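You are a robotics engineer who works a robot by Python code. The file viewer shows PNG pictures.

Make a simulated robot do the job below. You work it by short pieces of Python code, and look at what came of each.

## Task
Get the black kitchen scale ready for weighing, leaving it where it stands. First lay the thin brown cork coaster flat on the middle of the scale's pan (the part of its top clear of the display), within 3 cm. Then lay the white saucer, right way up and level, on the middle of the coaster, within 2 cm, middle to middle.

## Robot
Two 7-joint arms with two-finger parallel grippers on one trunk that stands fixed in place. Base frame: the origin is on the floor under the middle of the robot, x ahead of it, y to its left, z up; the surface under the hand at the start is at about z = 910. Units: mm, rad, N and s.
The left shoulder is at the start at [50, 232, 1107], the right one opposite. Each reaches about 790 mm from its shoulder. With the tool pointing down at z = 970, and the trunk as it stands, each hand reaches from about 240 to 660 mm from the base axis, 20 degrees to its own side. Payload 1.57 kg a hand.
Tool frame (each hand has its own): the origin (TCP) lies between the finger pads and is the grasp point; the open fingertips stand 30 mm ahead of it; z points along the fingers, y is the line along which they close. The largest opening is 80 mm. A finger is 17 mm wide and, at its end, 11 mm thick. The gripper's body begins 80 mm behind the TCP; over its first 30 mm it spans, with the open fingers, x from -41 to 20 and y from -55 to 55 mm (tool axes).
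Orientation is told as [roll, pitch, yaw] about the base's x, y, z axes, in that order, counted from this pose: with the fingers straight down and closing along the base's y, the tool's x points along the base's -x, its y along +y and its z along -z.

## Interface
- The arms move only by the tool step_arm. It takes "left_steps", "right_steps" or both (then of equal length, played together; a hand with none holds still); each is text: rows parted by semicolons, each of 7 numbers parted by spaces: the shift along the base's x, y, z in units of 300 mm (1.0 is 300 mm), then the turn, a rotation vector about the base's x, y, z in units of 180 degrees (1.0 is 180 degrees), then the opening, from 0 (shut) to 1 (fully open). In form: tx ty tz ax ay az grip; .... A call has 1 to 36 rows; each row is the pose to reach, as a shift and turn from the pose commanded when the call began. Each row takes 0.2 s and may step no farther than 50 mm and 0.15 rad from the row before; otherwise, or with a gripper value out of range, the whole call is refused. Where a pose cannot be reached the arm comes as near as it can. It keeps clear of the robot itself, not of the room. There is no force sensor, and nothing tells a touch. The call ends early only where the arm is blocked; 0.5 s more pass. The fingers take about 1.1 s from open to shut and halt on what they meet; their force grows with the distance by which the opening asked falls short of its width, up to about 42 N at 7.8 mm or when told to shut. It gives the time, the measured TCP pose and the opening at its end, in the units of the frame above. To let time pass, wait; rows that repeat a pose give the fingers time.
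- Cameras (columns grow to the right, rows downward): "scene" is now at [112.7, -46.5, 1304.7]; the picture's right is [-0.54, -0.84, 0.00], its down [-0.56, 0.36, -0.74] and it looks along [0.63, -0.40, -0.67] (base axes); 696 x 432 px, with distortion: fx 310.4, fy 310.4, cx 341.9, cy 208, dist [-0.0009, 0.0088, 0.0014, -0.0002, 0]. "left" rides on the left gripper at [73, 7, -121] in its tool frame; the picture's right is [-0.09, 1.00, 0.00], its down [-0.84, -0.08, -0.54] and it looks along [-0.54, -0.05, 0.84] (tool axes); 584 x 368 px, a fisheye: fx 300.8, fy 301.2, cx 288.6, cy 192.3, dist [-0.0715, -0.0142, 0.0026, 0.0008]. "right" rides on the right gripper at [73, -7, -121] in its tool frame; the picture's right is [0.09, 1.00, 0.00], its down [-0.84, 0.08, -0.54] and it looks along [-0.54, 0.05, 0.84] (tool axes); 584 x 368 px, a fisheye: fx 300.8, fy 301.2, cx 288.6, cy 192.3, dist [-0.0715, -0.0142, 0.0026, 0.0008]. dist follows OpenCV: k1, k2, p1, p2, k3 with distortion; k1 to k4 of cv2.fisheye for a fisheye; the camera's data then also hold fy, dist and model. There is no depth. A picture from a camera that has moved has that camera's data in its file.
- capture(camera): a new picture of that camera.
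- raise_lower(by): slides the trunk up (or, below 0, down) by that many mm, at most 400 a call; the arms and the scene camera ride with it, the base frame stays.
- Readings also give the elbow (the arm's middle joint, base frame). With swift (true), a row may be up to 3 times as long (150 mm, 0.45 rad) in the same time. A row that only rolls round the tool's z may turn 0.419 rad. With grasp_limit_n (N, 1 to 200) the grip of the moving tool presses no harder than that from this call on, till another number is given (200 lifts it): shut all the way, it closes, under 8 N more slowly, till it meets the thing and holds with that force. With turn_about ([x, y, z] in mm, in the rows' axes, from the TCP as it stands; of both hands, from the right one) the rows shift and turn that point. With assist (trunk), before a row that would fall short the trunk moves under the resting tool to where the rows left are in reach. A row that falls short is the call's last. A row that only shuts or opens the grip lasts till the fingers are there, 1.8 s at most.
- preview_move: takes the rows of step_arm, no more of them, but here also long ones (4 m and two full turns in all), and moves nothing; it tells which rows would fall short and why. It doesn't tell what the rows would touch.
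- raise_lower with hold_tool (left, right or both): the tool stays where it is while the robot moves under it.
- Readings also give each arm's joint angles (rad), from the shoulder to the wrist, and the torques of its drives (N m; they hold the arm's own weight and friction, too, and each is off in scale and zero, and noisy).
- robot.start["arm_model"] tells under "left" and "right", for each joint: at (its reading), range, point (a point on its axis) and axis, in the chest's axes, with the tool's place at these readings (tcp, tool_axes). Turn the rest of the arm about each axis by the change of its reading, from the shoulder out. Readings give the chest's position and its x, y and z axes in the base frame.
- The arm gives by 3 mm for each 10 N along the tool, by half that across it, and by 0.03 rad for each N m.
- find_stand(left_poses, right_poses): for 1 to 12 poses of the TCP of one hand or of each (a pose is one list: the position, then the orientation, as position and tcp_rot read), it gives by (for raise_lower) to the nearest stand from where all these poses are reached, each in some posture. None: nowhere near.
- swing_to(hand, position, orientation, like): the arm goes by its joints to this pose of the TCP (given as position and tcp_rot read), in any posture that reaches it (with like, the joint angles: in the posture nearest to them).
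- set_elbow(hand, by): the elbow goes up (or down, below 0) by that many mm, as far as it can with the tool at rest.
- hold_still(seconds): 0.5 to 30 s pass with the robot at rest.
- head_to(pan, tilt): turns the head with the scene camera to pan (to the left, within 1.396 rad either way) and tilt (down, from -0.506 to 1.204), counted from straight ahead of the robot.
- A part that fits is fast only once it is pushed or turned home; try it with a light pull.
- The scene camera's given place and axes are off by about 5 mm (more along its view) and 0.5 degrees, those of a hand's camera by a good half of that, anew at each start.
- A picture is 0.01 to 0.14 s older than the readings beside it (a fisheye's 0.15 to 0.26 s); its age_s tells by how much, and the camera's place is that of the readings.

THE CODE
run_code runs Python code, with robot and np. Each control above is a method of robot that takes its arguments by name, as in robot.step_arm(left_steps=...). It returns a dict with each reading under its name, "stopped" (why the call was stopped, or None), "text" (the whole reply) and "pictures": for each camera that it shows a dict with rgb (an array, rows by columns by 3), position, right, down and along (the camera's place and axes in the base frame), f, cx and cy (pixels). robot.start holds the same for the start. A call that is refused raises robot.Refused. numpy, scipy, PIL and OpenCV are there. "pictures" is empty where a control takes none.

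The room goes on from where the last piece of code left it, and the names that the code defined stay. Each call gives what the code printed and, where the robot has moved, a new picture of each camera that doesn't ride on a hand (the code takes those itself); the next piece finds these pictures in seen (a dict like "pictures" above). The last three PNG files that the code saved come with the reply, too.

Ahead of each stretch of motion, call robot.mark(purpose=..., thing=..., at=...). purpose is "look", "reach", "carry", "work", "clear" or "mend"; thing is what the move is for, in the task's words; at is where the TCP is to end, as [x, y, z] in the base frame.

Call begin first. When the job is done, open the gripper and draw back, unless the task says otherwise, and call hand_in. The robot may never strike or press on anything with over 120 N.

Request:
begin()

```text
The code runs in /workdir/runs/start0.
clock: 0.0
left_position: [469.4, 70.2, 1144.8]
left_tcp_rot: [-0.001, 0.001, 0.002]
left_finger_gap: 79.9
left_joint angles: [2.002, 0.209, -1.379, 1.103, -1.295, 1.998, -2.147]
left_joint torques: [11.79, 0.99, 5.02, -2.14, -0.06, -0.01, -0.03]
left_elbow: [314.7, 272.9, 1232.8]
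right_position: [455.7, -376.8, 1171.5]
right_tcp_rot: [0.0, -0.001, -0.001]
right_finger_gap: 80.0
right_joint angles: [-0.534, 2.457, 0.679, 1.129, 2.271, -1.808, 0.176]
right_joint torques: [12.63, 6.02, 3.25, -2.23, -0.08, -0.03, -0.08]
right_elbow: [185.1, -409.7, 1303.9]
trunk travel left (down, up): [-275.0, 168.0]
chest position: [1.0, -0.7, 1105.1]
chest axes: [[1.0, 0.0, 0.0], [0.0, 1.0, 0.0], [0.0, 0.0, 1.0]]
head pan, tilt: [-0.569, 0.733]
at 0 s; pictures: scene
```

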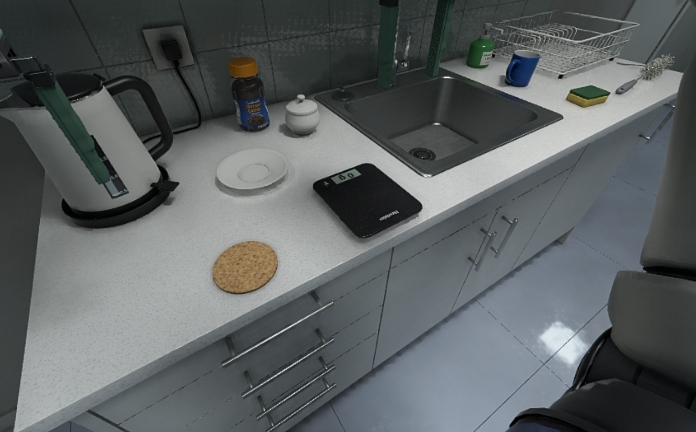

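```python
import cv2, json
from PIL import Image
print(robot.start.keys())
print({k:v for k,v in robot.start.items() if k not in ('pictures','text')})
P={}
for c in ['scene','left','right']:
    r=robot.capture(camera=c)
    p=r['pictures'][c]; P[c]=p
    print(c,{k:v for k,v in p.items() if k!='rgb'})
    im=Image.fromarray(p['rgb']); im.resize((im.width*2,im.height*2),Image.LANCZOS).save(f'{c}0.png')
```

```text
dict_keys(['stopped', 'text', 'clock', 'left_position', 'left_tcp_rot', 'left_finger_gap', 'left_joint angles', 'left_joint torques', 'left_elbow', 'right_position', 'right_tcp_rot', 'right_finger_gap', 'right_joint angles', 'right_joint torques', 'right_elbow', 'trunk travel left (down, up)', 'chest position', 'chest axes', 'head pan, tilt', 'pictures', 'arm_model'])
{'stopped': None, 'clock': 0.0, 'left_position': [469.4, 70.2, 1144.8], 'left_tcp_rot': [-0.001, 0.001, 0.002], 'left_finger_gap': 79.9, 'left_joint angles': [2.002, 0.209, -1.379, 1.103, -1.295, 1.998, -2.147], 'left_joint torques': [11.79, 0.99, 5.02, -2.14, -0.06, -0.01, -0.03], 'left_elbow': [314.7, 272.9, 1232.8], 'right_position': [455.7, -376.8, 1171.5], 'right_tcp_rot': [0.0, -0.001, -0.001], 'right_finger_gap': 80.0, 'right_joint angles': [-0.534, 2.457, 0.679, 1.129, 2.271, -1.808, 0.176], 'right_joint torques': [12.63, 6.02, 3.25, -2.23, -0.08, -0.03, -0.08], 'right_elbow': [185.1, -409.7, 1303.9], 'trunk travel left (down, up)': [-275.0, 168.0], 'chest position': [1.0, -0.7, 1105.1], 'chest axes': [[1.0, 0.0, 0.0], [0.0, 1.0, 0.0], [0.0, 0.0, 1.0]], 'head pan, tilt': [-0.569, 0.733], 'arm_model': {'left': {'at': [2.00207, 0.21014, -1.37933, 1.10252, -1.29451, 1.99858, -2.14623], 'range': [[-1.15192, 2.96706], [-0.40143, 2.56563], [-2.56563, 2.56563], [0.03491, 2.51327], [-2.86234, 2.86234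], [-2.00713, 2.00713], [-3.00197, 3.00197]], 'point': [[50.0, 167.7, 0.0], [50.0, 232.1, 0.0], [128.5, 250.5, 36.1], [313.8, 274.3, 125.6], [373.9, 217.1, 168.4], [470.0, 69.3, 248.8], [470.0, 69.3, 193.8]], 'axis': [[0.0, -1.0, 0.0], [-0.418, 0.0, 0.9085], [-0.8885, -0.2085, -0.4088], [0.4464, -0.1862, -0.8753], [-0.496, 0.7626, -0.4152], [0.8383, 0.5452, 0.0], [-0.0002, 0.0003, 1.0]], 'slides': [False, False, False, False, False, False, False], 'tcp': [470.1, 69.3, 38.8], 'tool_axes': [[-1.0, -0.0012, -0.0002], [-0.0012, 1.0, -0.0003], [0.0002, -0.0003, -1.0]]}, 'right': {'at': [-0.5339, 2.4569, 0.67876, 1.1287, 2.27015, -1.80834, 0.17575], 'range': [[-1.15192, 2.96706], [-0.40143, 2.56563], [-2.56563, 2.56563], [0.03491, 2.51327], [-2.86234, 2.86234], [-2.00713, 2.00713], [-3.00197, 3.00197]], 'point': [[50.0, -167.7, 0.0], [50.0, -232.1, 0.0], [84.8, -288.0, 58.9], [183.5, -408.6, 195.3], [270.5, -408.8, 229.3], [455.9, -376.1, 275.1], [456.0, -376.1, 220.1]], 'axis': [[0.0, -1.0, 0.0], [-0.8608, 0.0, 0.5089], [0.3942, -0.6325, 0.6667], [-0.2898, 0.6029, 0.7433], [0.9569, 0.1689, 0.2361], [0.1737, -0.9848, 0.0005], [0.0008, -0.0003, -1.0]], 'slides': [False, False, False, False, False, False, False], 'tcp': [456.1, -376.2, 65.1], 'tool_axes': [[-1.0, 0.0011, -0.0008], [0.0011, 1.0, -0.0003], [0.0008, -0.0003, -1.0]]}}}
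scene {'position': array([ 112.7,  -46.5, 1304.7]), 'right': array([-0.5388, -0.8424,  0.    ]), 'down': array([-0.5639,  0.3607, -0.7429]), 'along': array([ 0.6259, -0.4003, -0.6693]), 'f': 310.4, 'cx': 341.9, 'cy': 208.0, 'fy': 310.4, 'dist': array([-0.0009,  0.0088,  0.0014, -0.0002,  0.    ]), 'model': 'radial', 'age_s': 0.035}
left {'position': array([ 396.2,   75. , 1268. ]), 'right': array([9.060e-02, 9.959e-01, 1.000e-04]), 'down': array([ 0.8375, -0.0762,  0.5411]), 'along': array([ 0.5389, -0.049 , -0.841 ]), 'f': 300.8, 'cx': 288.6, 'cy': 192.3, 'fy': 301.2, 'dist': array([-0.0715, -0.0142,  0.0026,  0.0008]), 'model': 'fisheye', 'age_s': 0.226}
right {'position': array([ 382.7, -382. , 1293.1]), 'right': array([-0.0915,  0.9959,  0.0017]), 'down': array([0.8368, 0.0759, 0.5422]), 'along': array([ 0.5398,  0.051 , -0.8402]), 'f': 300.8, 'cx': 288.6, 'cy': 192.3, 'fy': 301.2, 'dist': array([-0.0715, -0.0142,  0.0026,  0.0008]), 'model': 'fisheye', 'age_s': 0.229}
at 0 s; pictures: scene0.png, left0.png, right0.png
```

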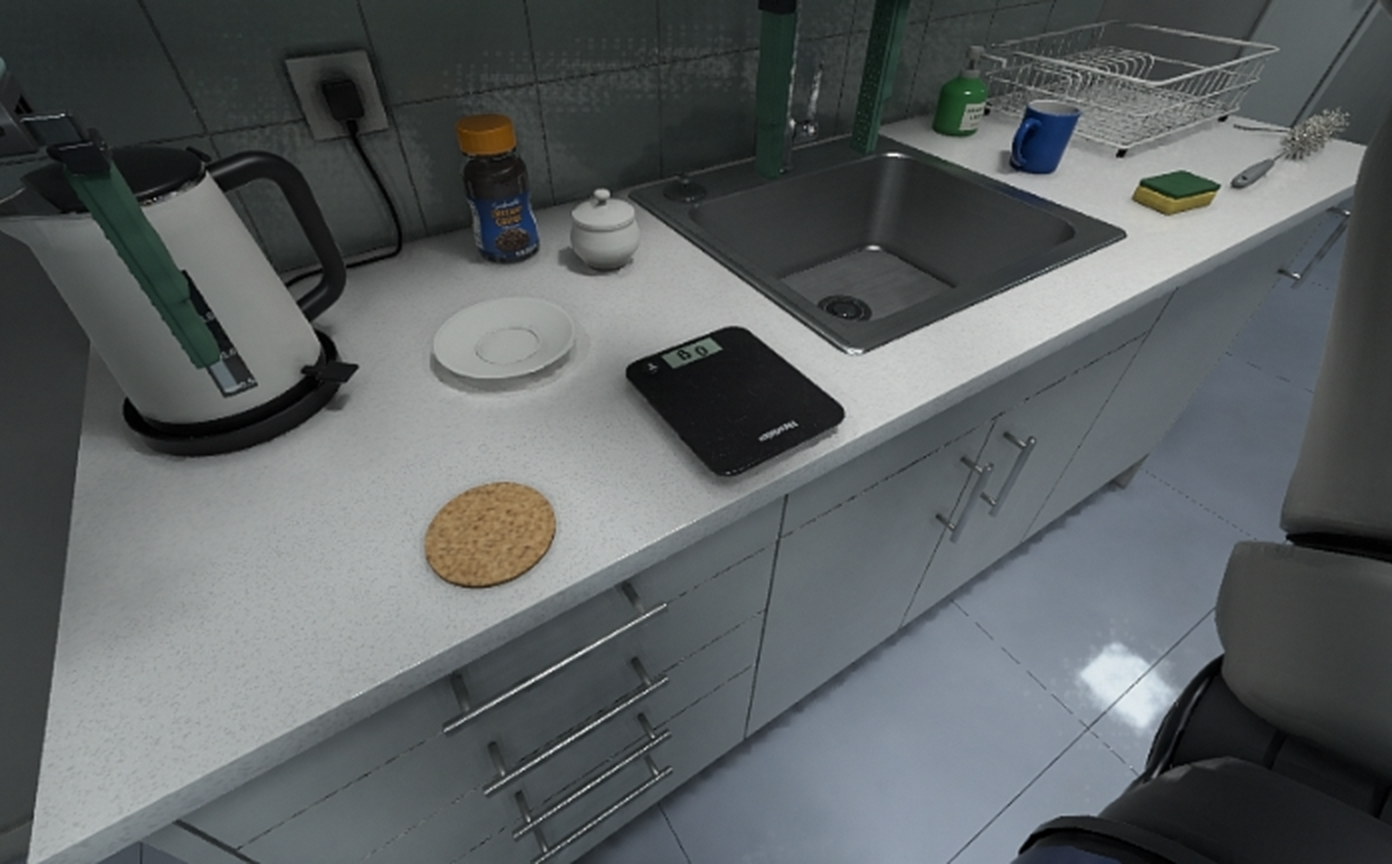

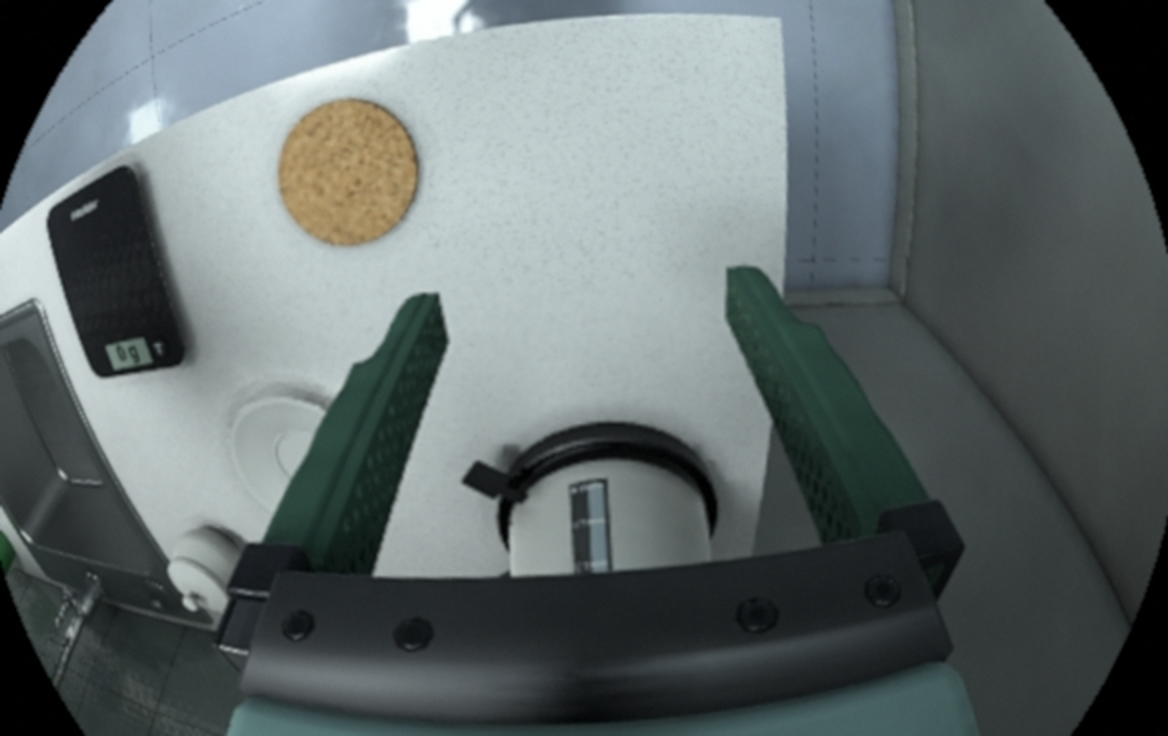

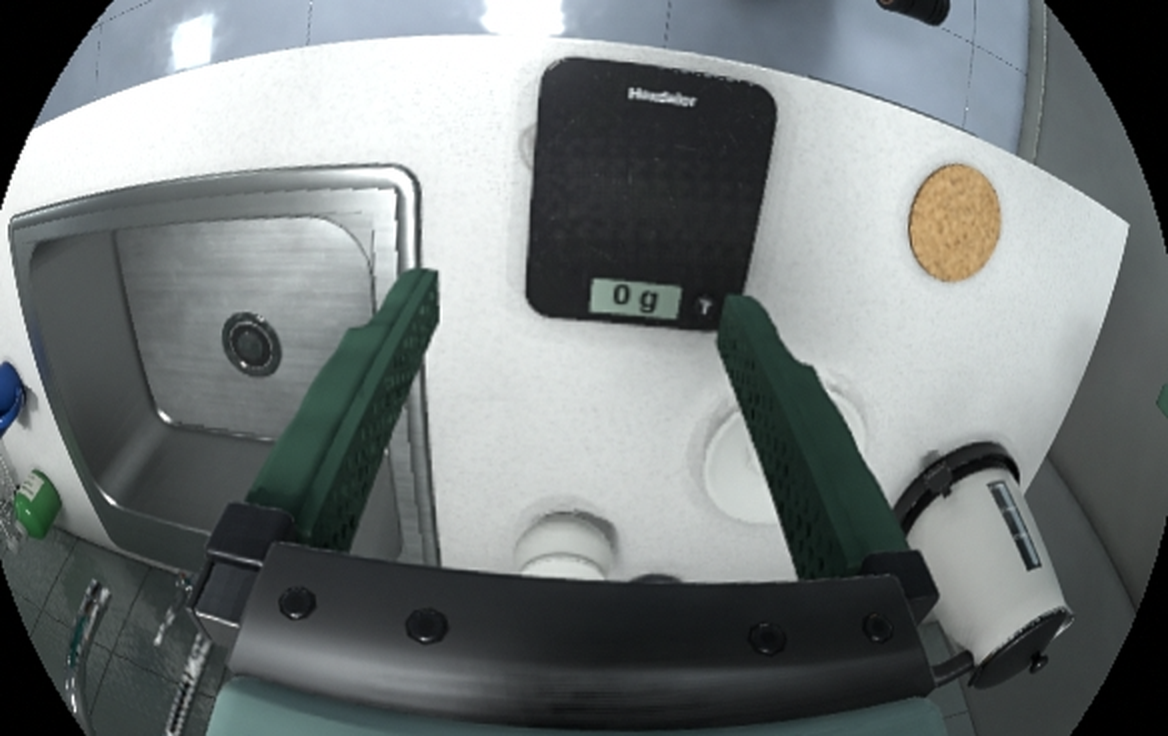

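```python
def ray(p,uv):
    uv=np.array(uv,float).reshape(-1,1,2)
    K=np.array([[p['f'],0,p['cx']],[0,p['fy'],p['cy']],[0,0,1.]])
    if p['model']=='fisheye': n=cv2.fisheye.undistortPoints(uv,K,np.array(p['dist'],float))
    else: n=cv2.undistortPoints(uv,K,np.array(p['dist'],float))
    n=n.reshape(-1,2)
    d=n[:,:1]*p['right']+n[:,1:]*p['down']+p['along']
    return d/np.linalg.norm(d,axis=1,keepdims=True)
def onz(p,uv,z):
    d=ray(p,uv); t=(z-p['position'][2])/d[:,2]
    return p['position']+t[:,None]*d
def proj(p,X):
    X=np.array(X,float).reshape(-1,3)-p['position']
    c=np.stack([X@p['right'],X@p['down'],X@p['along']],1)
    K=np.array([[p['f'],0,p['cx']],[0,p['fy'],p['cy']],[0,0,1.]])
    if p['model']=='fisheye':
        r=np.hypot(c[:,0],c[:,1]); th=np.arctan2(r,c[:,2]); k=p['dist']
        td=th*(1+k[0]*th**2+k[1]*th**4+k[2]*th**6+k[3]*th**8)
        s=td/np.maximum(r,1e-9)
        return np.stack([p['f']*c[:,0]*s+p['cx'],p['fy']*c[:,1]*s+p['cy']],1)
    u,_=cv2.projectPoints(c,np.zeros(3),np.zeros(3),K,np.array(p['dist'],float)); return u.reshape(-1,2)
def ortho(p,z,x0,x1,y0,y1,s=2):
    xs=np.arange(x1,x0,-1/s); ys=np.arange(y1,y0,-1/s)
    Y,X=np.meshgrid(ys,xs)
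    uv=proj(p,np.stack([X.ravel(),Y.ravel(),np.full(X.size,z)],1)).astype(np.float32).reshape(X.shape+(2,))
    im=cv2.remap(p['rgb'],uv[...,0],uv[...,1],cv2.INTER_CUBIC).copy()
    for x in range(int(np.ceil(x0/50)*50),int(x1),50):
        r=int((x1-x)*s); cv2.line(im,(0,r),(12,r),(255,0,0),1); cv2.putText(im,str(x),(14,r+4),0,0.4,(255,0,0),1)
        for y in range(int(np.ceil(y0/50)*50),int(y1),50):
            cv2.drawMarker(im,(int((y1-y)*s),r),(255,0,0),cv2.MARKER_CROSS,5,1)
    for y in range(int(np.ceil(y0/50)*50),int(y1),50):
        c=int((y1-y)*s); cv2.putText(im,str(y),(c-12,12),0,0.4,(255,0,0),1)
    return im
def fitcirc(xy):
    A=np.c_[2*xy,np.ones(len(xy))]; b=(xy**2).sum(1)
    s=np.linalg.lstsq(A,b,rcond=None)[0]; r=np.sqrt(s[2]+s[0]**2+s[1]**2)
    return s[:2],r,np.std(np.linalg.norm(xy-s[:2],axis=1))
def corkc(p,S=4):
    im=cv2.resize(p['rgb'],None,fx=S,fy=S,interpolation=cv2.INTER_CUBIC).astype(float)
    m=((im[...,0]-im[...,2])>28).astype(np.uint8)
    m=cv2.morphologyEx(m,cv2.MORPH_CLOSE,np.ones((7,7)))
    cs,_=cv2.findContours(m,cv2.RETR_EXTERNAL,cv2.CHAIN_APPROX_NONE)
    c=max(cs,key=cv2.contourArea).reshape(-1,2)
    return (c+0.5)/S-0.5
for c in P:
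    ct=corkc(P[c])
    for z in (905,910,915,920):
        print(c,z,fitcirc(onz(P[c],ct,z)[:,:2]))
    Image.fromarray(ortho(P[c],910,230,800,-480,220,2)).save(f'o_{c}.png')
```

```text
scene 905 (array([455.66642823, -82.29596634]), np.float64(51.125024383436035), np.float64(0.4326339123260473))
scene 910 (array([451.37613016, -81.84818092]), np.float64(50.485481921794936), np.float64(0.4272219294348054))
scene 915 (array([447.08583208, -81.4003955 ]), np.float64(49.84593946015403), np.float64(0.42180994654355974))
scene 920 (array([442.795534  , -80.95261008]), np.float64(49.20639699851659), np.float64(0.4163979636523168))
left 905 (array([452.89476025, -82.42679589]), np.float64(50.60858366605397), np.float64(0.22545820591574667))
left 910 (array([452.11384068, -80.25838272]), np.float64(49.91149573677231), np.float64(0.22235272098573783))
left 915 (array([451.33292112, -78.08996956]), np.float64(49.2144078074887), np.float64(0.21924723605572882))
left 920 (array([450.55200156, -75.92155639]), np.float64(48.517319878205086), np.float64(0.21614175112571796))
right 905 (array([452.36997742, -70.2192035 ]), np.float64(51.65449370381344), np.float64(0.47204714011515986))
right 910 (array([451.47239977, -74.23596202]), np.float64(50.989014527005274), np.float64(0.465965625813221))
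right 915 (array([450.57482212, -78.25272054]), np.float64(50.3235353502005), np.float64(0.4598841115112817))
right 920 (array([449.67724446, -82.26947906]), np.float64(49.658056173394726), np.float64(0.453802597209346))
at 0 s; pictures: o_scene.png, o_left.png, o_right.png
```

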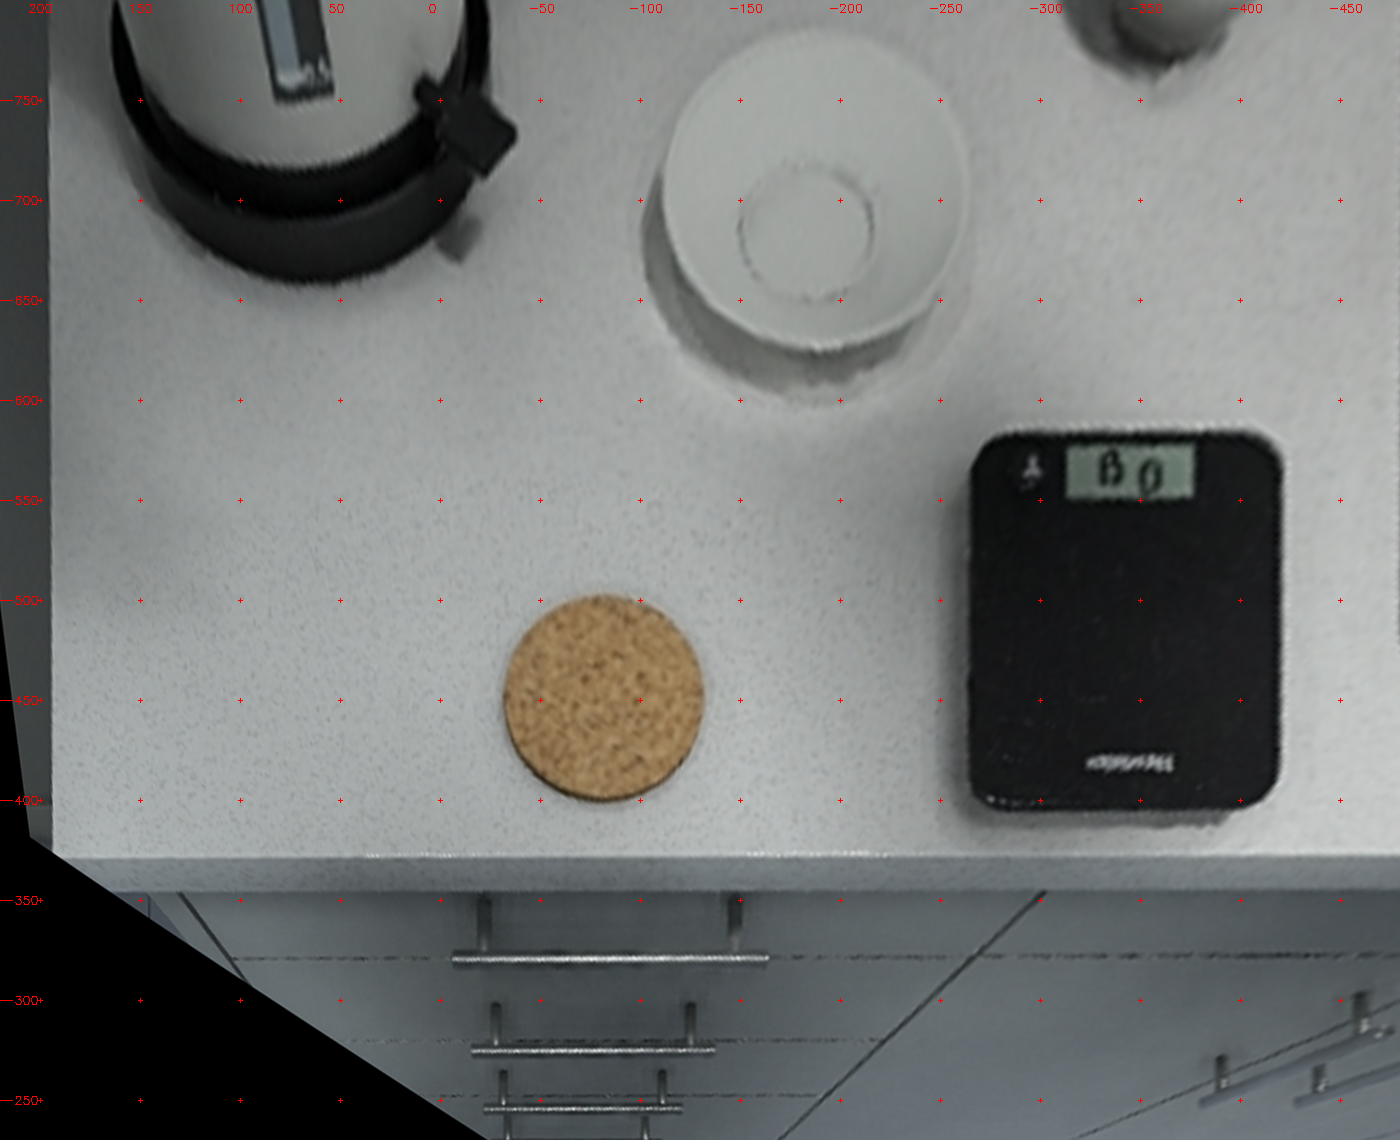

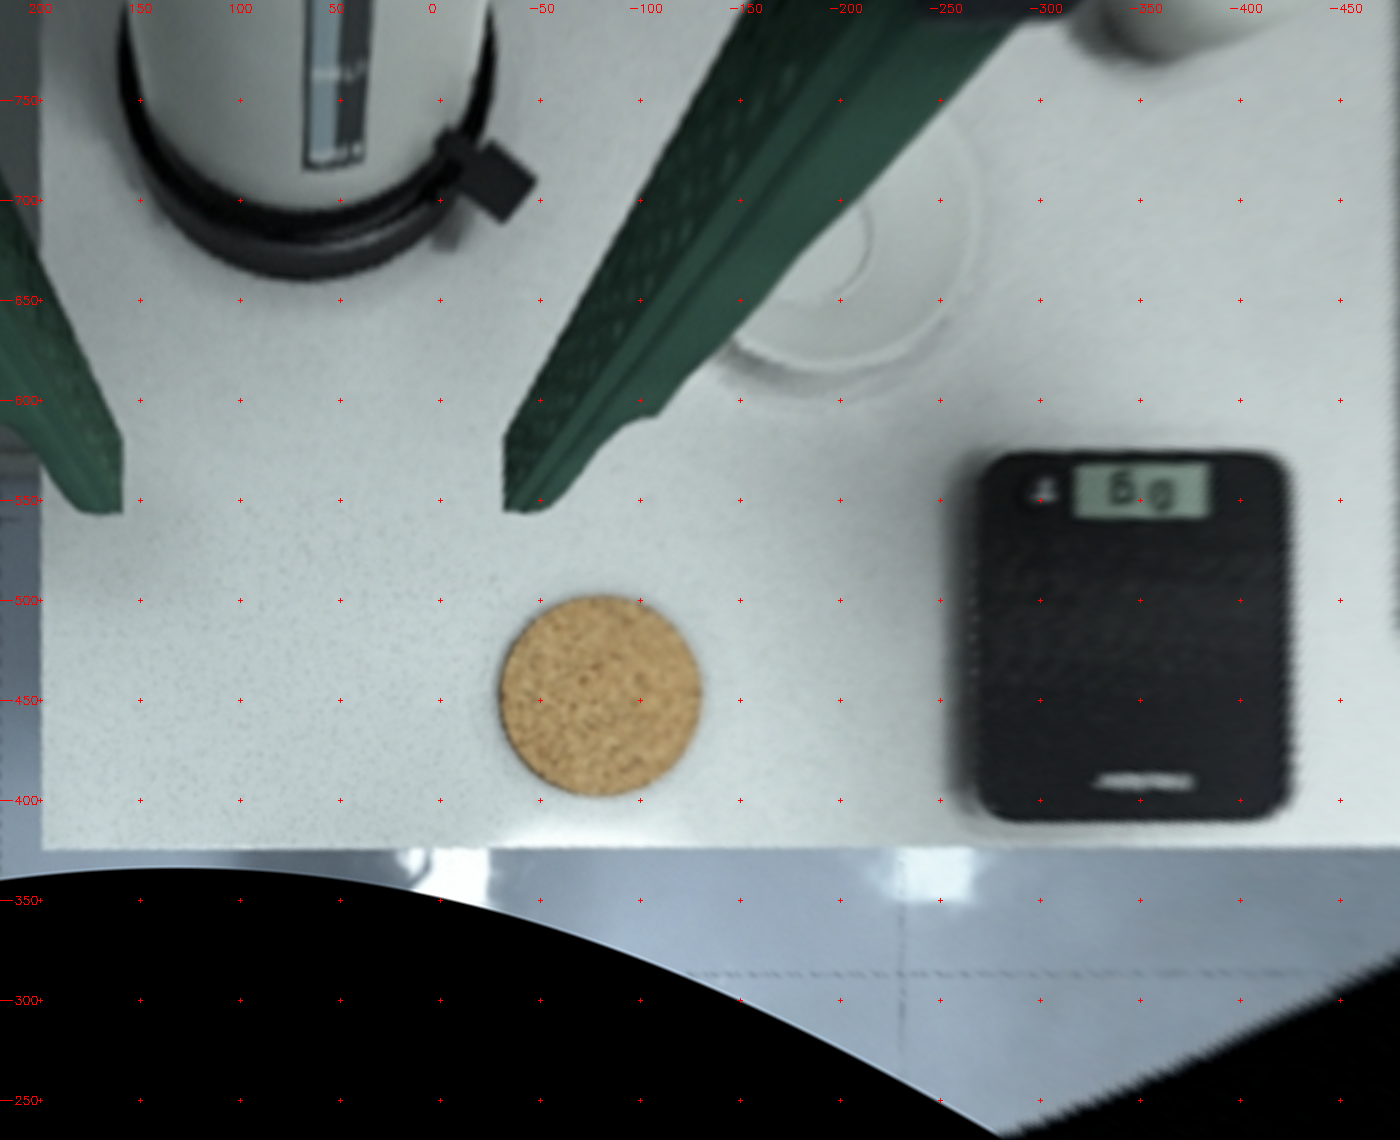

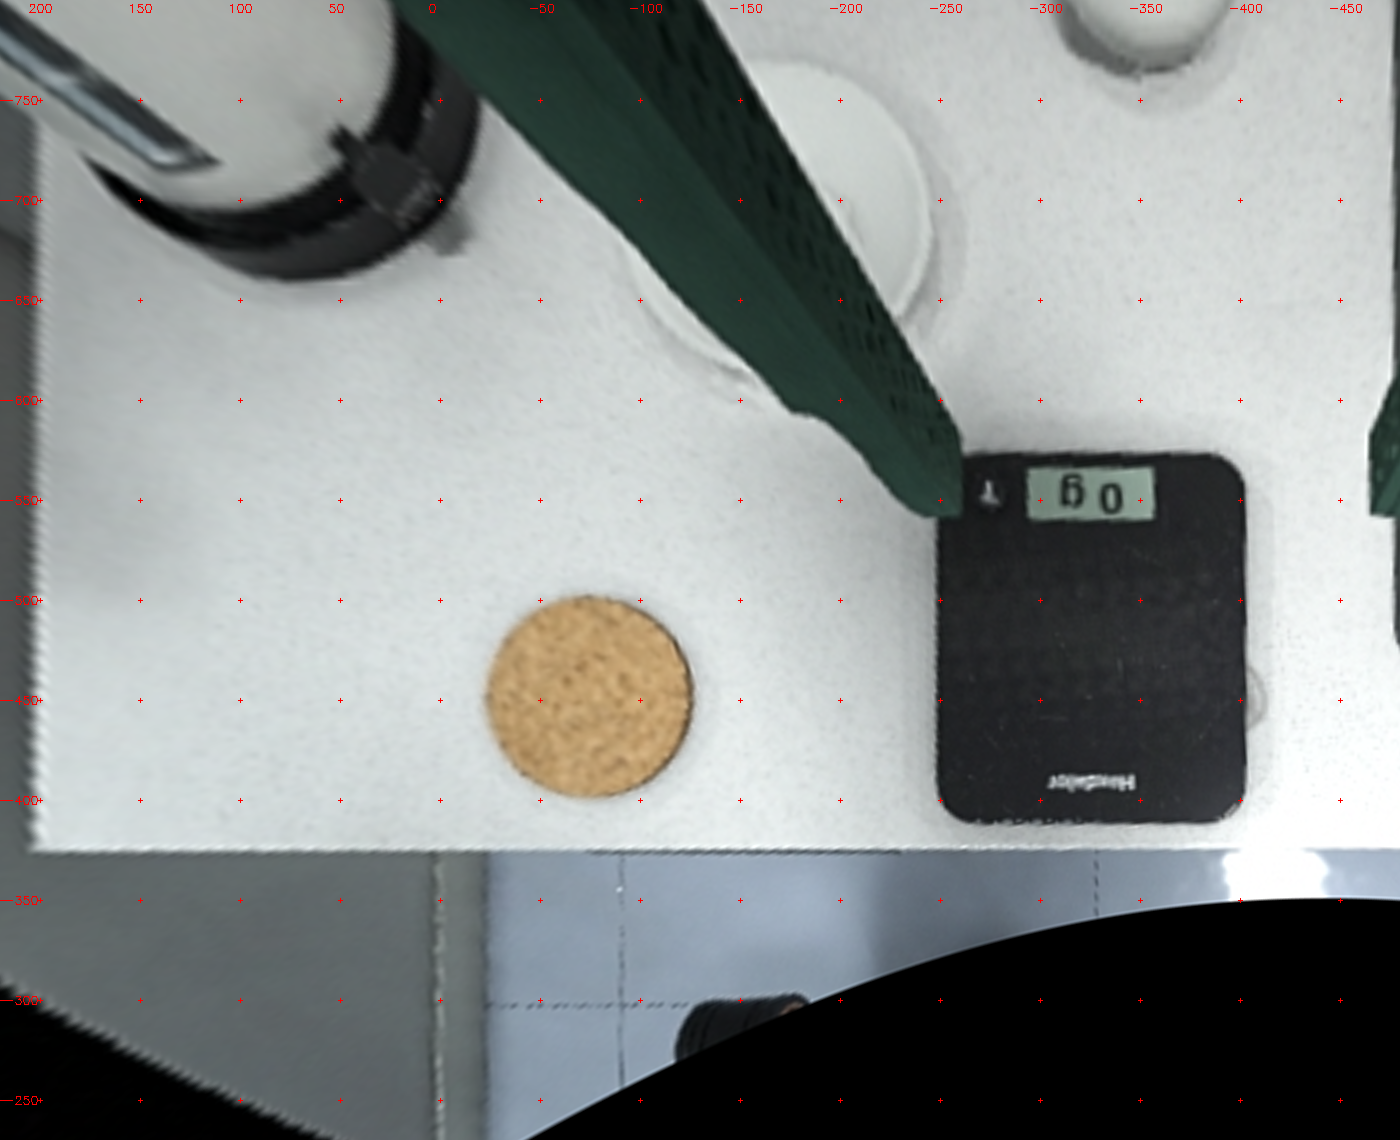

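```python
from scipy.spatial.transform import Rotation as Rot
R0=np.diag([-1.,1,-1])
def Rrpy(r): return Rot.from_euler('xyz',r).as_matrix()@R0
def rpy(R): return Rot.from_matrix(R@R0.T).as_euler('xyz')
def toolview(p,pos,R,xp,s=6):
    ys=np.arange(-75,75,1/s); zs=np.arange(45,-100,-1/s)
    Y,Z=np.meshgrid(ys,zs)
    X=np.stack([np.full(Y.size,xp),Y.ravel(),Z.ravel()],1)@R.T+pos
    uv=proj(p,X).astype(np.float32).reshape(Y.shape+(2,))
    im=cv2.remap(p['rgb'],uv[...,0],uv[...,1],cv2.INTER_CUBIC)
    im=(255*(im/255.)**0.7).astype(np.uint8).copy()
    for y in range(-70,75,10):
        for z in range(-90,45,10):
            cv2.drawMarker(im,(int((y+75)*s),int((45-z)*s)),(255,0,0),cv2.MARKER_CROSS,5,1)
        cv2.putText(im,str(y),(int((y+75)*s)-10,12),0,0.4,(255,0,0),1)
    for z in range(-90,45,10): cv2.putText(im,str(z),(0,int((45-z)*s)+4),0,0.4,(255,0,0),1)
    return im
S0=robot.start
a=toolview(P['left'],np.array(S0['left_position']),Rrpy(S0['left_tcp_rot']),8.5)
b=toolview(P['right'],np.array(S0['right_position']),Rrpy(S0['right_tcp_rot']),8.5)
Image.fromarray(np.hstack([a,b])).save('fing.png')
def crop(p,u0,v0,u1,v1,s=6,g=1.0,lo=0,hi=255):
    im=p['rgb'][v0:v1,u0:u1].astype(float)
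    im=(np.clip((im-lo)/(hi-lo),0,1)**g*255).astype(np.uint8)
    return cv2.resize(im,None,fx=s,fy=s,interpolation=cv2.INTER_CUBIC)
Image.fromarray(crop(P['scene'],200,135,440,305,6)).save('c1.png')
ims=[ortho(P[c],929,370,780,-420,-90,1.6) for c in P]
Image.fromarray(np.hstack(ims)).save('o3.png')
```

```text
at 0 s; pictures: fing.png, c1.png, o3.png
```

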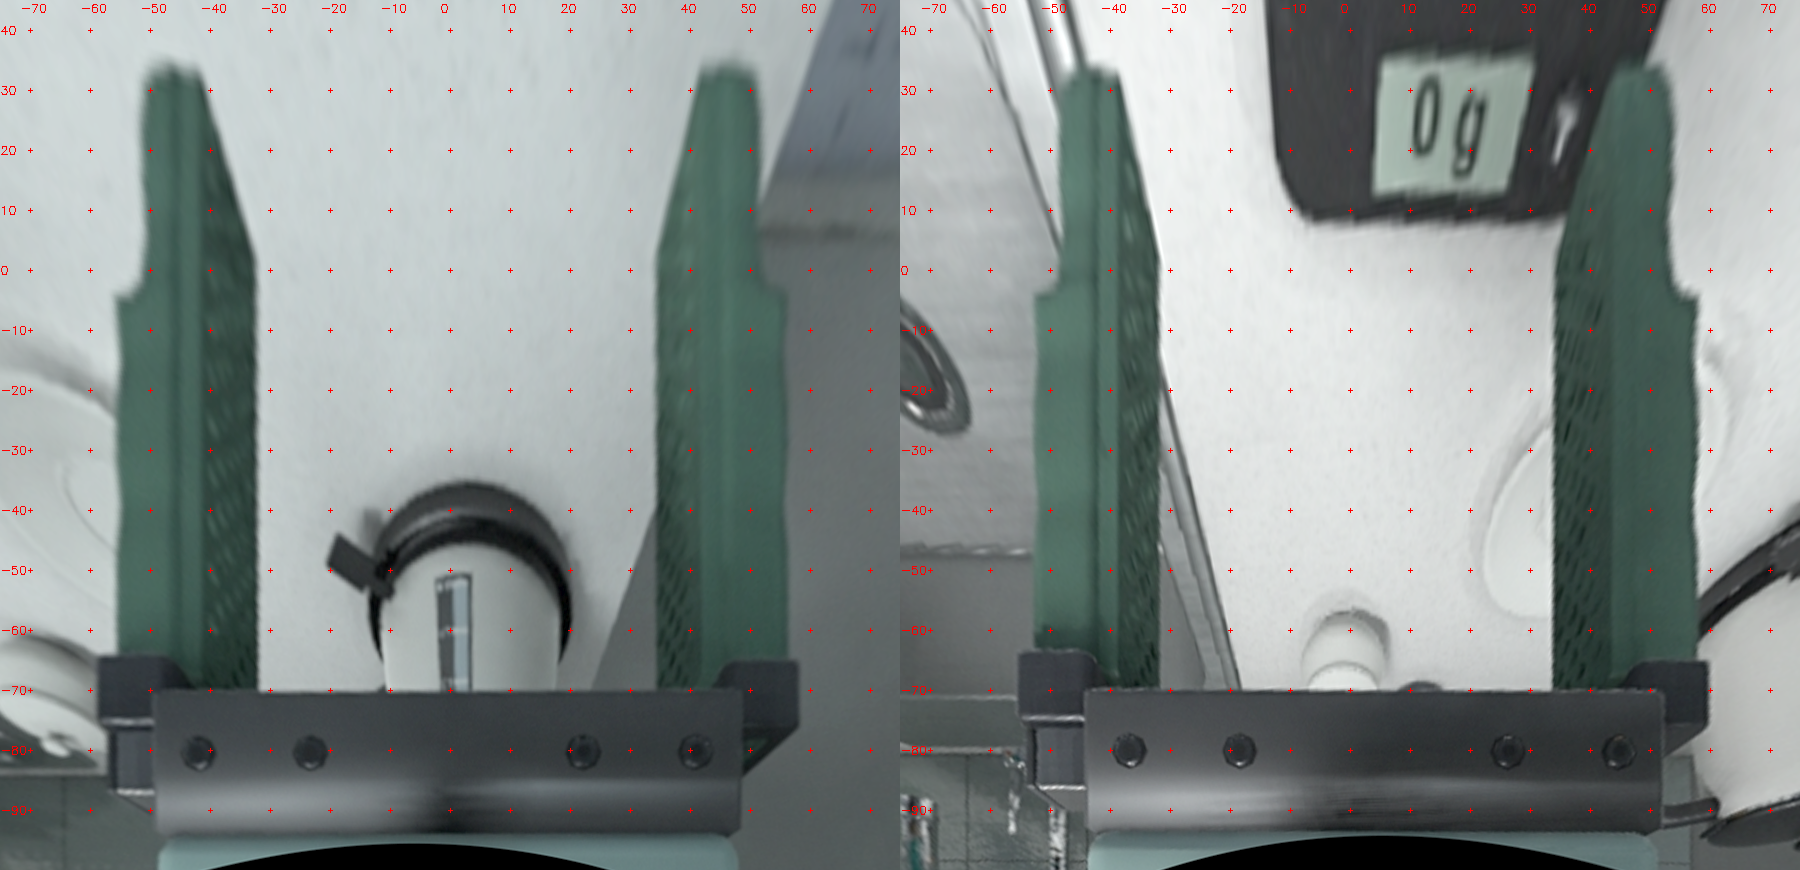

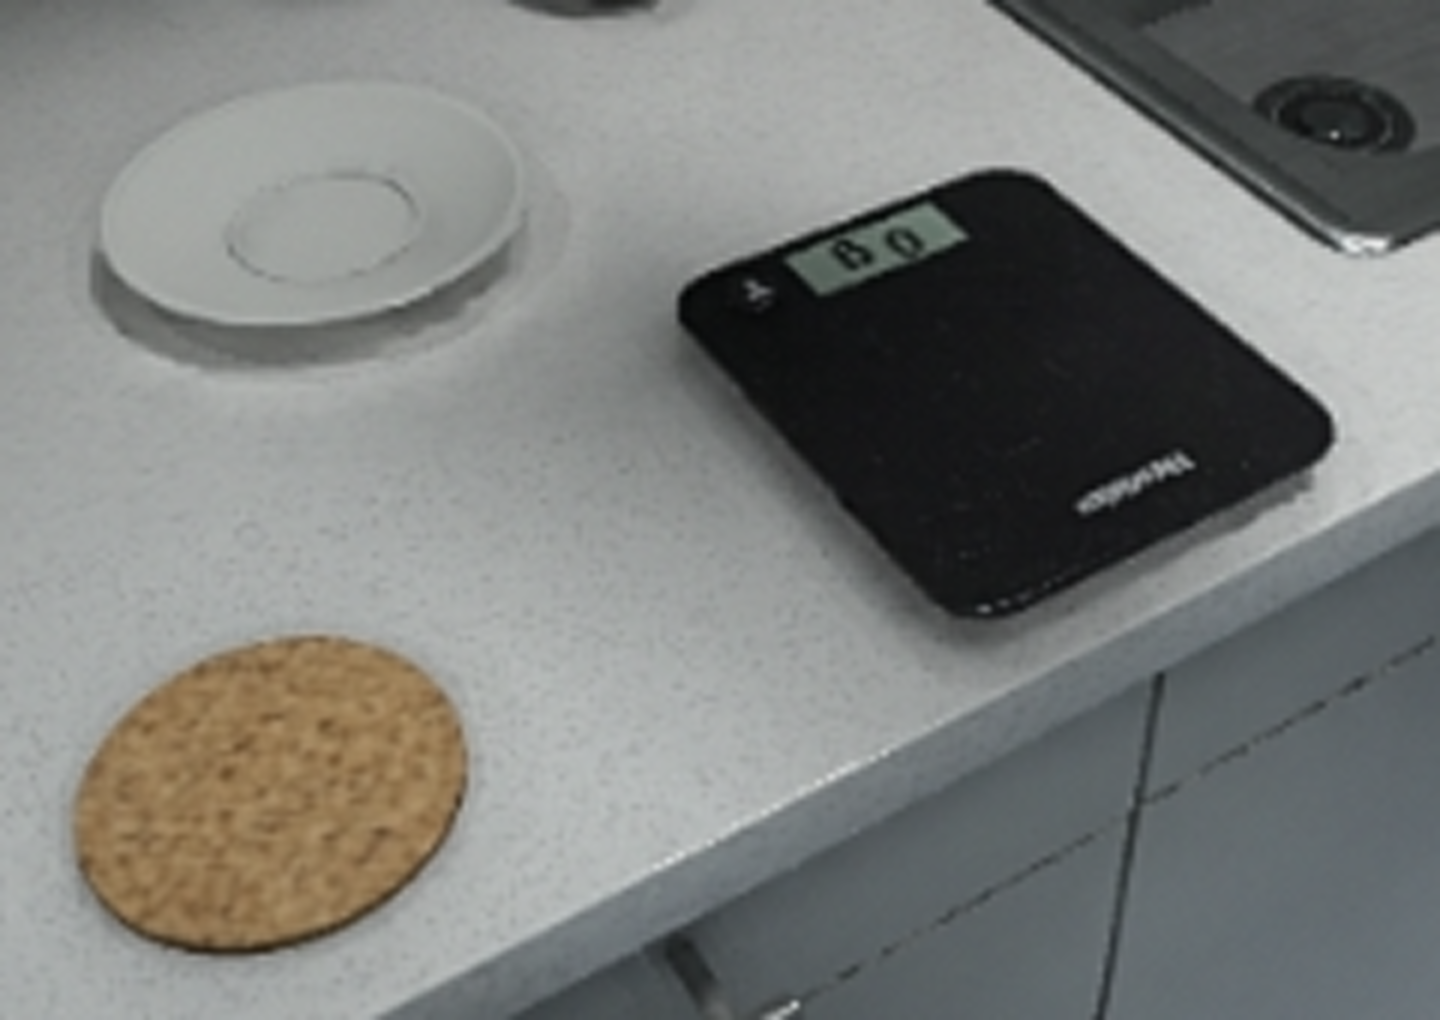

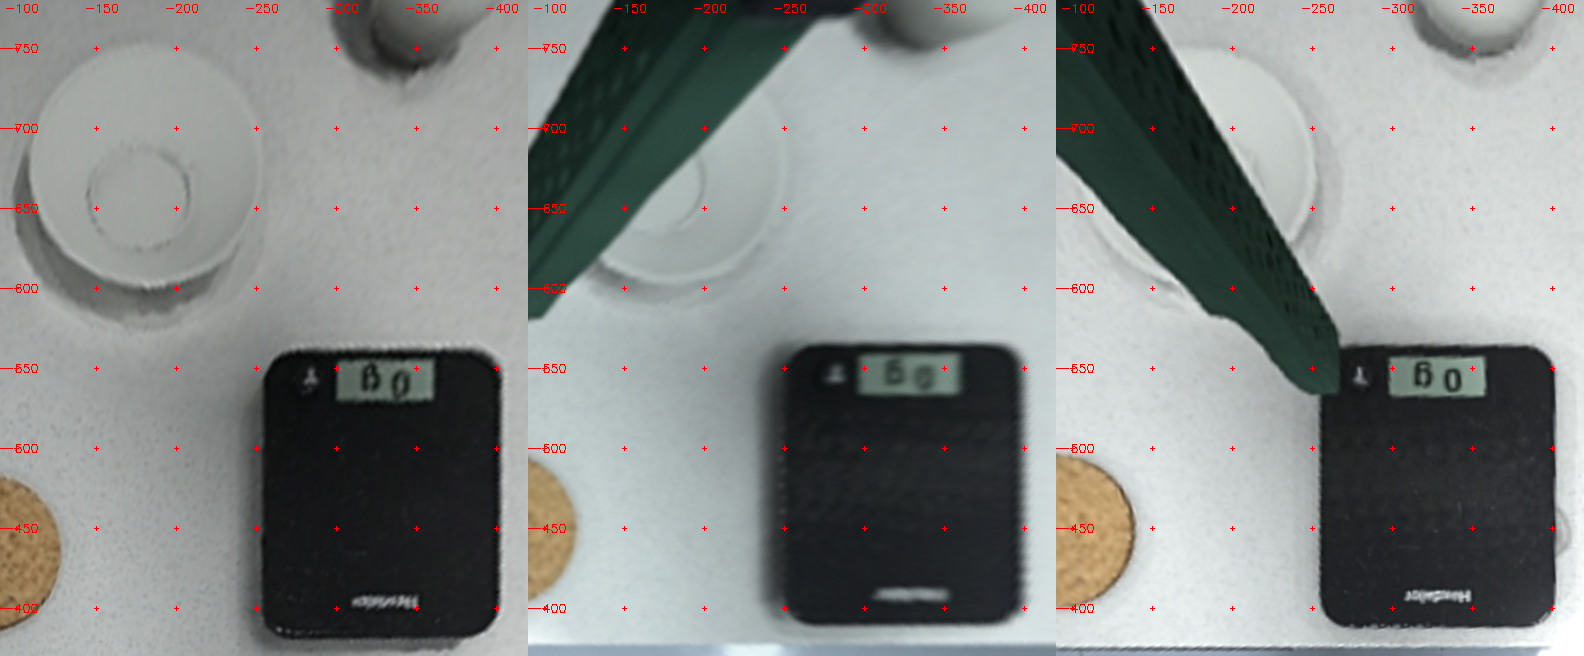

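```python
from scipy.optimize import least_squares
AM=S0['arm_model']
def fk(h,q,chest=np.array([0,0,1105.1]),pts=False):
    m=AM[h]; R=np.eye(3); t=np.zeros(3); out=[]
    for i in range(7):
        p=np.array(m['point'][i]); a=np.array(m['axis'][i]); a=a/np.linalg.norm(a)
        out.append(R@p+t+chest)
        Ri=Rot.from_rotvec(a*(q[i]-m['at'][i])).as_matrix()
        t=t+R@(p-Ri@p); R=R@Ri
    pos=R@np.array(m['tcp'])+t+chest; Rt=R@np.array(m['tool_axes']).T
    return (pos,Rt,np.array(out)) if pts else (pos,Rt)
def Rside(yaw,pitch,camleft):
    y,p=np.radians(yaw),np.radians(pitch)
    z=np.array([np.cos(y)*np.cos(p),np.sin(y)*np.cos(p),-np.sin(p)])
    x=np.array([-np.sin(y),np.cos(y),0])*(1 if camleft else -1)
    return np.stack([x,np.cross(z,x),z],1)
def iks(h,pos,R,chest=np.array([0,0,1105.1]),n=25,seed=0):
    rg=np.array(AM[h]['range']); rs=np.random.RandomState(seed); sol=[]
    def f(q):
        p,Rt=fk(h,q,chest)
        return np.r_[(p-pos)/100,Rot.from_matrix(Rt@R.T).as_rotvec()]
    for k in range(n):
        q0=np.clip(AM[h]['at'],rg[:,0]+.01,rg[:,1]-.01) if k==0 else rs.uniform(rg[:,0],rg[:,1])
        s=least_squares(f,q0,bounds=(rg[:,0],rg[:,1]),max_nfev=40)
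        if s.cost<1e-6: sol.append(s.x)
    return sol
np.set_printoptions(precision=2,suppress=True,linewidth=160)
for h,yaw,cl in [('right',45,True),('right',45,False),('left',-45,True),('left',-45,False)]:
    R=Rside(yaw,0,cl); pos=np.array([365,-78,912])-30*R[:,2]
    print(h,yaw,cl,robot.find_stand(**{h+'_poses':[list(pos)+list(rpy(R))]})['text'][:200])
    for q in iks(h,pos,R,n=8): print('   ',q,fk(h,q,pts=True)[2][3])
```

```text
right 45 True by: 0.0
    [ 0.61  1.24 -1.54  2.42 -1.35 -0.61 -2.59] [ 116.86 -503.88 1011.39]
    [ 0.12  1.18 -0.99  2.42 -1.34 -0.42 -2.68] [  75.91 -498.22  980.09]
right 45 False by: 0.0
    [ 0.64  1.24 -1.57  2.42 -1.35 -0.62  0.55] [ 118.95 -503.87 1012.87]
    [-0.35  0.9  -0.43  2.42  2.51  0.08  2.75] [   1.07 -457.06  920.4 ]
    [-0.36  0.89 -0.42  2.42  2.55  0.08  2.71] [   0.38 -456.44  919.83]
    [ 0.17  1.19 -1.06  2.42  1.8   0.45 -2.67] [  81.13 -499.46  984.  ]
    [-0.48 -0.33  0.22  2.42  1.27 -1.21 -2.82] [ -62.15 -141.73  847.47]
left -45 True by: -100.0
    [-0.3   0.11 -0.67  2.28 -2.86  0.43  1.21] [-22.24 252.14 819.57]
    [ 0.05  0.42 -1.    2.28  2.62  0.5   2.32] [ 75.58 338.06 830.76]
    [-0.28  0.14 -0.69  2.28  0.22 -0.42 -1.85] [-16.54 259.17 818.77]
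left -45 False by: None
    [ 1.06  0.51 -1.98  2.28 -0.84 -1.15 -2.97] [279.36 358.66 969.  ]
    [-0.32  0.09 -0.66  2.28 -2.82  0.44 -1.99] [-26.47 246.69 820.34]
    [ 0.36  0.55 -1.29  2.28 -0.76 -0.68  2.76] [146.47 368.61 861.78]
    [ 1.04  0.52 -1.95  2.28 -0.84 -1.13 -2.99] [275.01 361.   964.03]
at 0 s; pictures: scene
```

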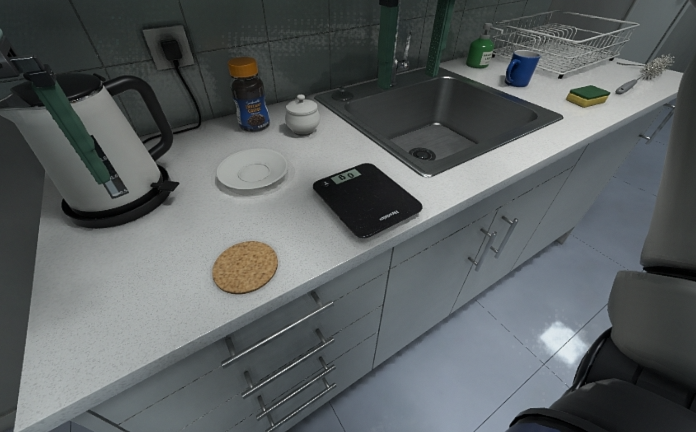

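```python
from scipy.spatial.transform import Slerp
CMD={h:dict(p=np.array(S0[h+'_position']),R=Rrpy(S0[h+'_tcp_rot']),g=1.0) for h in ('left','right')}
def row(c,p,R,g):
    return ' '.join(f'{v:.5f}' for v in np.r_[(np.array(p)-c['p'])/300,Rot.from_matrix(R@c['R'].T).as_rotvec()/np.pi,g])
def rows(c,L): return '; '.join(row(c,*w) for w in L)
def line(a,b,step=35,rstep=0.12,n=None):
    (p0,Ra,g0),(p1,Rb,g1)=a,b
    rv=Rot.from_matrix(Rb@Ra.T).as_rotvec()
    if n is None: n=int(max(1,np.ceil(np.linalg.norm(np.array(p1)-p0)/step),np.ceil(np.linalg.norm(rv)/rstep)))
    return [(np.array(p0)+(np.array(p1)-p0)*t,Rot.from_rotvec(rv*t).as_matrix()@Ra,g0+(g1-g0)*t) for t in np.arange(1,n+1)/n]
def cur(h): c=CMD[h]; return (c['p'],c['R'],c['g'])
def prev(h,L): return robot.preview_move(**{h+'_steps':rows(CMD[h],L)})['text']
for yaw in (30,45,60,75):
  for cl in (True,False):
    R=Rside(yaw,0,cl); tip=np.array([365,-78,912]); pos=tip-30*R[:,2]
    L=line(cur('right'),(pos-45*R[:,2],R,0.4),n=14)+[(pos,R,0.4),(pos+[0,0,45],R,0),(pos+[15,-125,45],R,0),(pos+[15,-250,45],R,0),(pos+[15,-250,18],R,0)]
    print(yaw,cl,prev('right',L))
```

```text
30 True right hand would fall short: row 9, 10, 11, 12, 13, 14, 15, 16, 17, 18 (row 9: joint 4 at its end (1 is at the shoulder); short by 14.0 mm and 0.052 rad; another posture of the arm reaches the last pose; with assist the robot looks for a place from which the rows are in reach)
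30 False right hand would fall short: row 7, 8, 9, 10, 11, 12, 13, 14, 15, 16, 17, 18, 19 (row 7: joint 4 at its end (1 is at the shoulder); short by 26.0 mm and 0.157 rad; another posture of the arm reaches the last pose; with assist the robot looks for a place from which the rows are in reach)
45 True right hand would fall short: row 11, 12, 13, 14, 16 (row 11: joint 4 at its end (1 is at the shoulder); short by 10.0 mm and 0.035 rad; another posture of the arm reaches the last pose; with assist the robot looks for a place from which the rows are in reach)
45 False right hand would fall short: row 7, 8, 9, 10, 11, 12, 13, 14, 15, 16, 17, 18, 19 (row 7: joint 4 at its end (1 is at the shoulder); short by 24.0 mm and 0.157 rad; another posture of the arm reaches the last pose; with assist the robot looks for a place from which the rows are in reach)
60 True every row is in reach
60 False right hand would fall short: row 7, 8, 9, 10, 11, 12, 13, 14, 15, 16, 17, 18 (row 7: joint 4 at its end (1 is at the shoulder); short by 16.0 mm and 0.105 rad; another posture of the arm reaches the last pose; with assist the robot looks for a place from which the rows are in reach)
75 True right hand would fall short: row 12, 13, 14, 15, 16, 17, 18 (row 12: joint 1, 5 at its end (1 is at the shoulder); short by 17.0 mm and 0.07 rad; another posture of the arm reaches the last pose; with assist the robot looks for a place from which the rows are in reach)
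75 False right hand would fall short: row 8, 9 (row 8: joint 4 at its end (1 is at the shoulder); short by 8.0 mm and 0.052 rad; another posture of the arm reaches the last pose; with assist the robot looks for a place from which the rows are in reach)
at 0 s; pictures: scene
```

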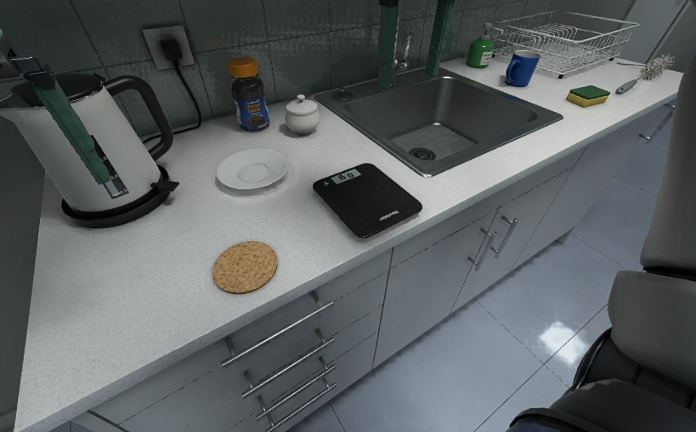

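```python
def tipp(tip,yaw,pitch,g,back=0):
    R=Rside(yaw,pitch,True); return (np.array(tip,float)-(30+back)*R[:,2],R,g)
for yaw in (48,52,55,58):
    L=line(cur('right'),tipp([352,-135,912],yaw,0,.3),n=10)+[tipp([362,-102,912],yaw,0,.3),tipp([362,-102,960],yaw,5,0),tipp([400,-230,985],yaw,20,0),tipp([445,-350,975],yaw,35,0),tipp([432,-368,940],yaw,40,.3),tipp([420,-385,945],yaw,40,.3),tipp([440,-350,1010],yaw-10,35,.3),tipp([520,-230,990],15,28,.3),tipp([585,-180,930],0,22,.3),tipp([617,-180,924],0,22,.3),tipp([617,-180,980],0,22,0),tipp([520,-280,990],22,22,0),tipp([418,-371,980],45,22,0),tipp([418,-371,946],45,22,0),tipp([400,-390,950],45,22,0.3),tipp([370,-430,1040],45,30,0.3)]
    print(yaw,prev('right',L))
L=line(cur('left'),(np.array([515,-78,941]),R0,.5),n=8)+[(np.array([435,-78,941]),R0,.5),(np.array([450,-60,1000]),R0,.5),(np.array([470,30,1080]),R0,.5)]
print(prev('left',L))
```

```text
48 right hand would fall short: row 12, 13 (row 12: joint 4 at its end (1 is at the shoulder); short by 17.0 mm and 0.035 rad; another posture of the arm reaches the last pose; with assist the robot looks for a place from which the rows are in reach)
52 every row is in reach
55 every row is in reach
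58 every row is in reach
every row is in reach
at 0 s; pictures: scene
```

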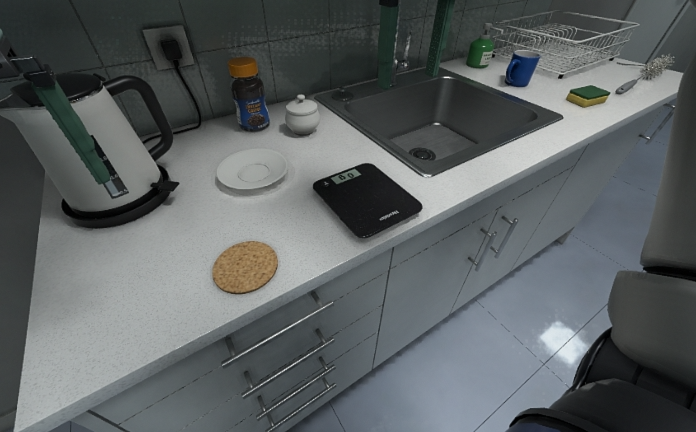

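```python
from scipy.interpolate import PchipInterpolator
LOG=[]
def path(h,W,step=38,rstep=0.12,n=None,ease=True):
    W=[cur(h)]+list(W); Ra=W[0][1]
    V=np.array([np.r_[w[0],Rot.from_matrix(w[1]@Ra.T).as_rotvec(),w[2]] for w in W])
    d=np.maximum(np.maximum(np.linalg.norm(np.diff(V[:,:3],axis=0),axis=1)/step,np.linalg.norm(np.diff(V[:,3:6],axis=0),axis=1)/rstep),1e-3)
    s=np.r_[0,np.cumsum(d)]; f=PchipInterpolator(s,V)
    k=n or int(max(1,np.ceil(s[-1]*(1.15 if ease else 1))))
    while True:
        t=np.arange(0,k+1)/k
        if ease: t=0.6*t+0.4*(3*t*t-2*t**3)
        U=f(t*s[-1]); Rs=[Rot.from_rotvec(u[3:6]).as_matrix()@Ra for u in U]
        ok=np.linalg.norm(np.diff(U[:,:3],axis=0),axis=1).max()<48 and max(Rot.from_matrix(Rs[i+1]@Rs[i].T).magnitude() for i in range(k))<0.145
        if ok: break
        k+=1
    return [(u[:3],R,float(np.clip(u[6],0,1))) for u,R in zip(U[1:],Rs[1:])]
def go(left=None,right=None,**kw):
    global last
    Ls={h:L for h,L in (('left',left),('right',right)) if L}
    n=max(len(L) for L in Ls.values())
    for h in Ls: Ls[h]=Ls[h]+[Ls[h][-1]]*(n-len(Ls[h]))
    r=robot.step_arm(**{h+'_steps':rows(CMD[h],L) for h,L in Ls.items()},**kw); last=r
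    for h,L in Ls.items():
        CMD[h]=dict(p=np.array(L[-1][0]),R=L[-1][1],g=L[-1][2])
        print(h,'cmd',CMD[h]['p'],'meas',r[h+'_position'],'roterr',np.round(Rot.from_matrix(Rrpy(r[h+'_tcp_rot'])@CMD[h]['R'].T).as_rotvec()*1000),'gap',r[h+'_finger_gap'])
        print('  q',r[h+'_joint angles'],'tq',r[h+'_joint torques'],'elbow',r[h+'_elbow'])
    print('rows',n,'stopped',r['stopped'],'clock',r['clock'],'chest',r['chest position'])
    if r['stopped'] or 'short' in r['text']: print(r['text'])
    LOG.append(r); return r
def cap(c,name=None,s=2):
    r=robot.capture(camera=c); p=r['pictures'][c]
    for h in ('left','right'):
        if h+'_position' in r: p[h]=(np.array(r[h+'_position']),Rrpy(r[h+'_tcp_rot']),r[h+'_finger_gap'])
    if name:
        im=Image.fromarray(p['rgb']); im.resize((im.width*s,im.height*s),Image.LANCZOS).save(name)
    return p
robot.mark(purpose='reach',thing='thin brown cork coaster',at=[517,-79,941])
go(left=path('left',[(np.array([505,-50,1040.]),R0,0.55),(np.array([517,-79,965.]),R0,0.4)]))
robot.capture(camera='left')
L1=cap('left','l1.png'); SC1=cap('scene','s1.png')
print(L1.keys())
```

```text
left cmd [517. -79. 965.] meas [516.4, -80.7, 965.2] roterr [-1.  1.  2.] gap 31.6
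  q [1.751, -0.293, -1.669, 0.597, -1.351, 1.63, -2.251] tq [12.61, 1.5, 3.73, -2.0, -0.04, -0.05, 0.0] elbow [320.8, 125.9, 1153.1]
rows 8 stopped None clock 2.4 chest [1.1, -0.7, 1105.0]
dict_keys(['position', 'right', 'down', 'along', 'f', 'cx', 'cy', 'fy', 'dist', 'model', 'age_s', 'rgb'])
at 2 s; pictures: scene, l1.png, s1.png
```

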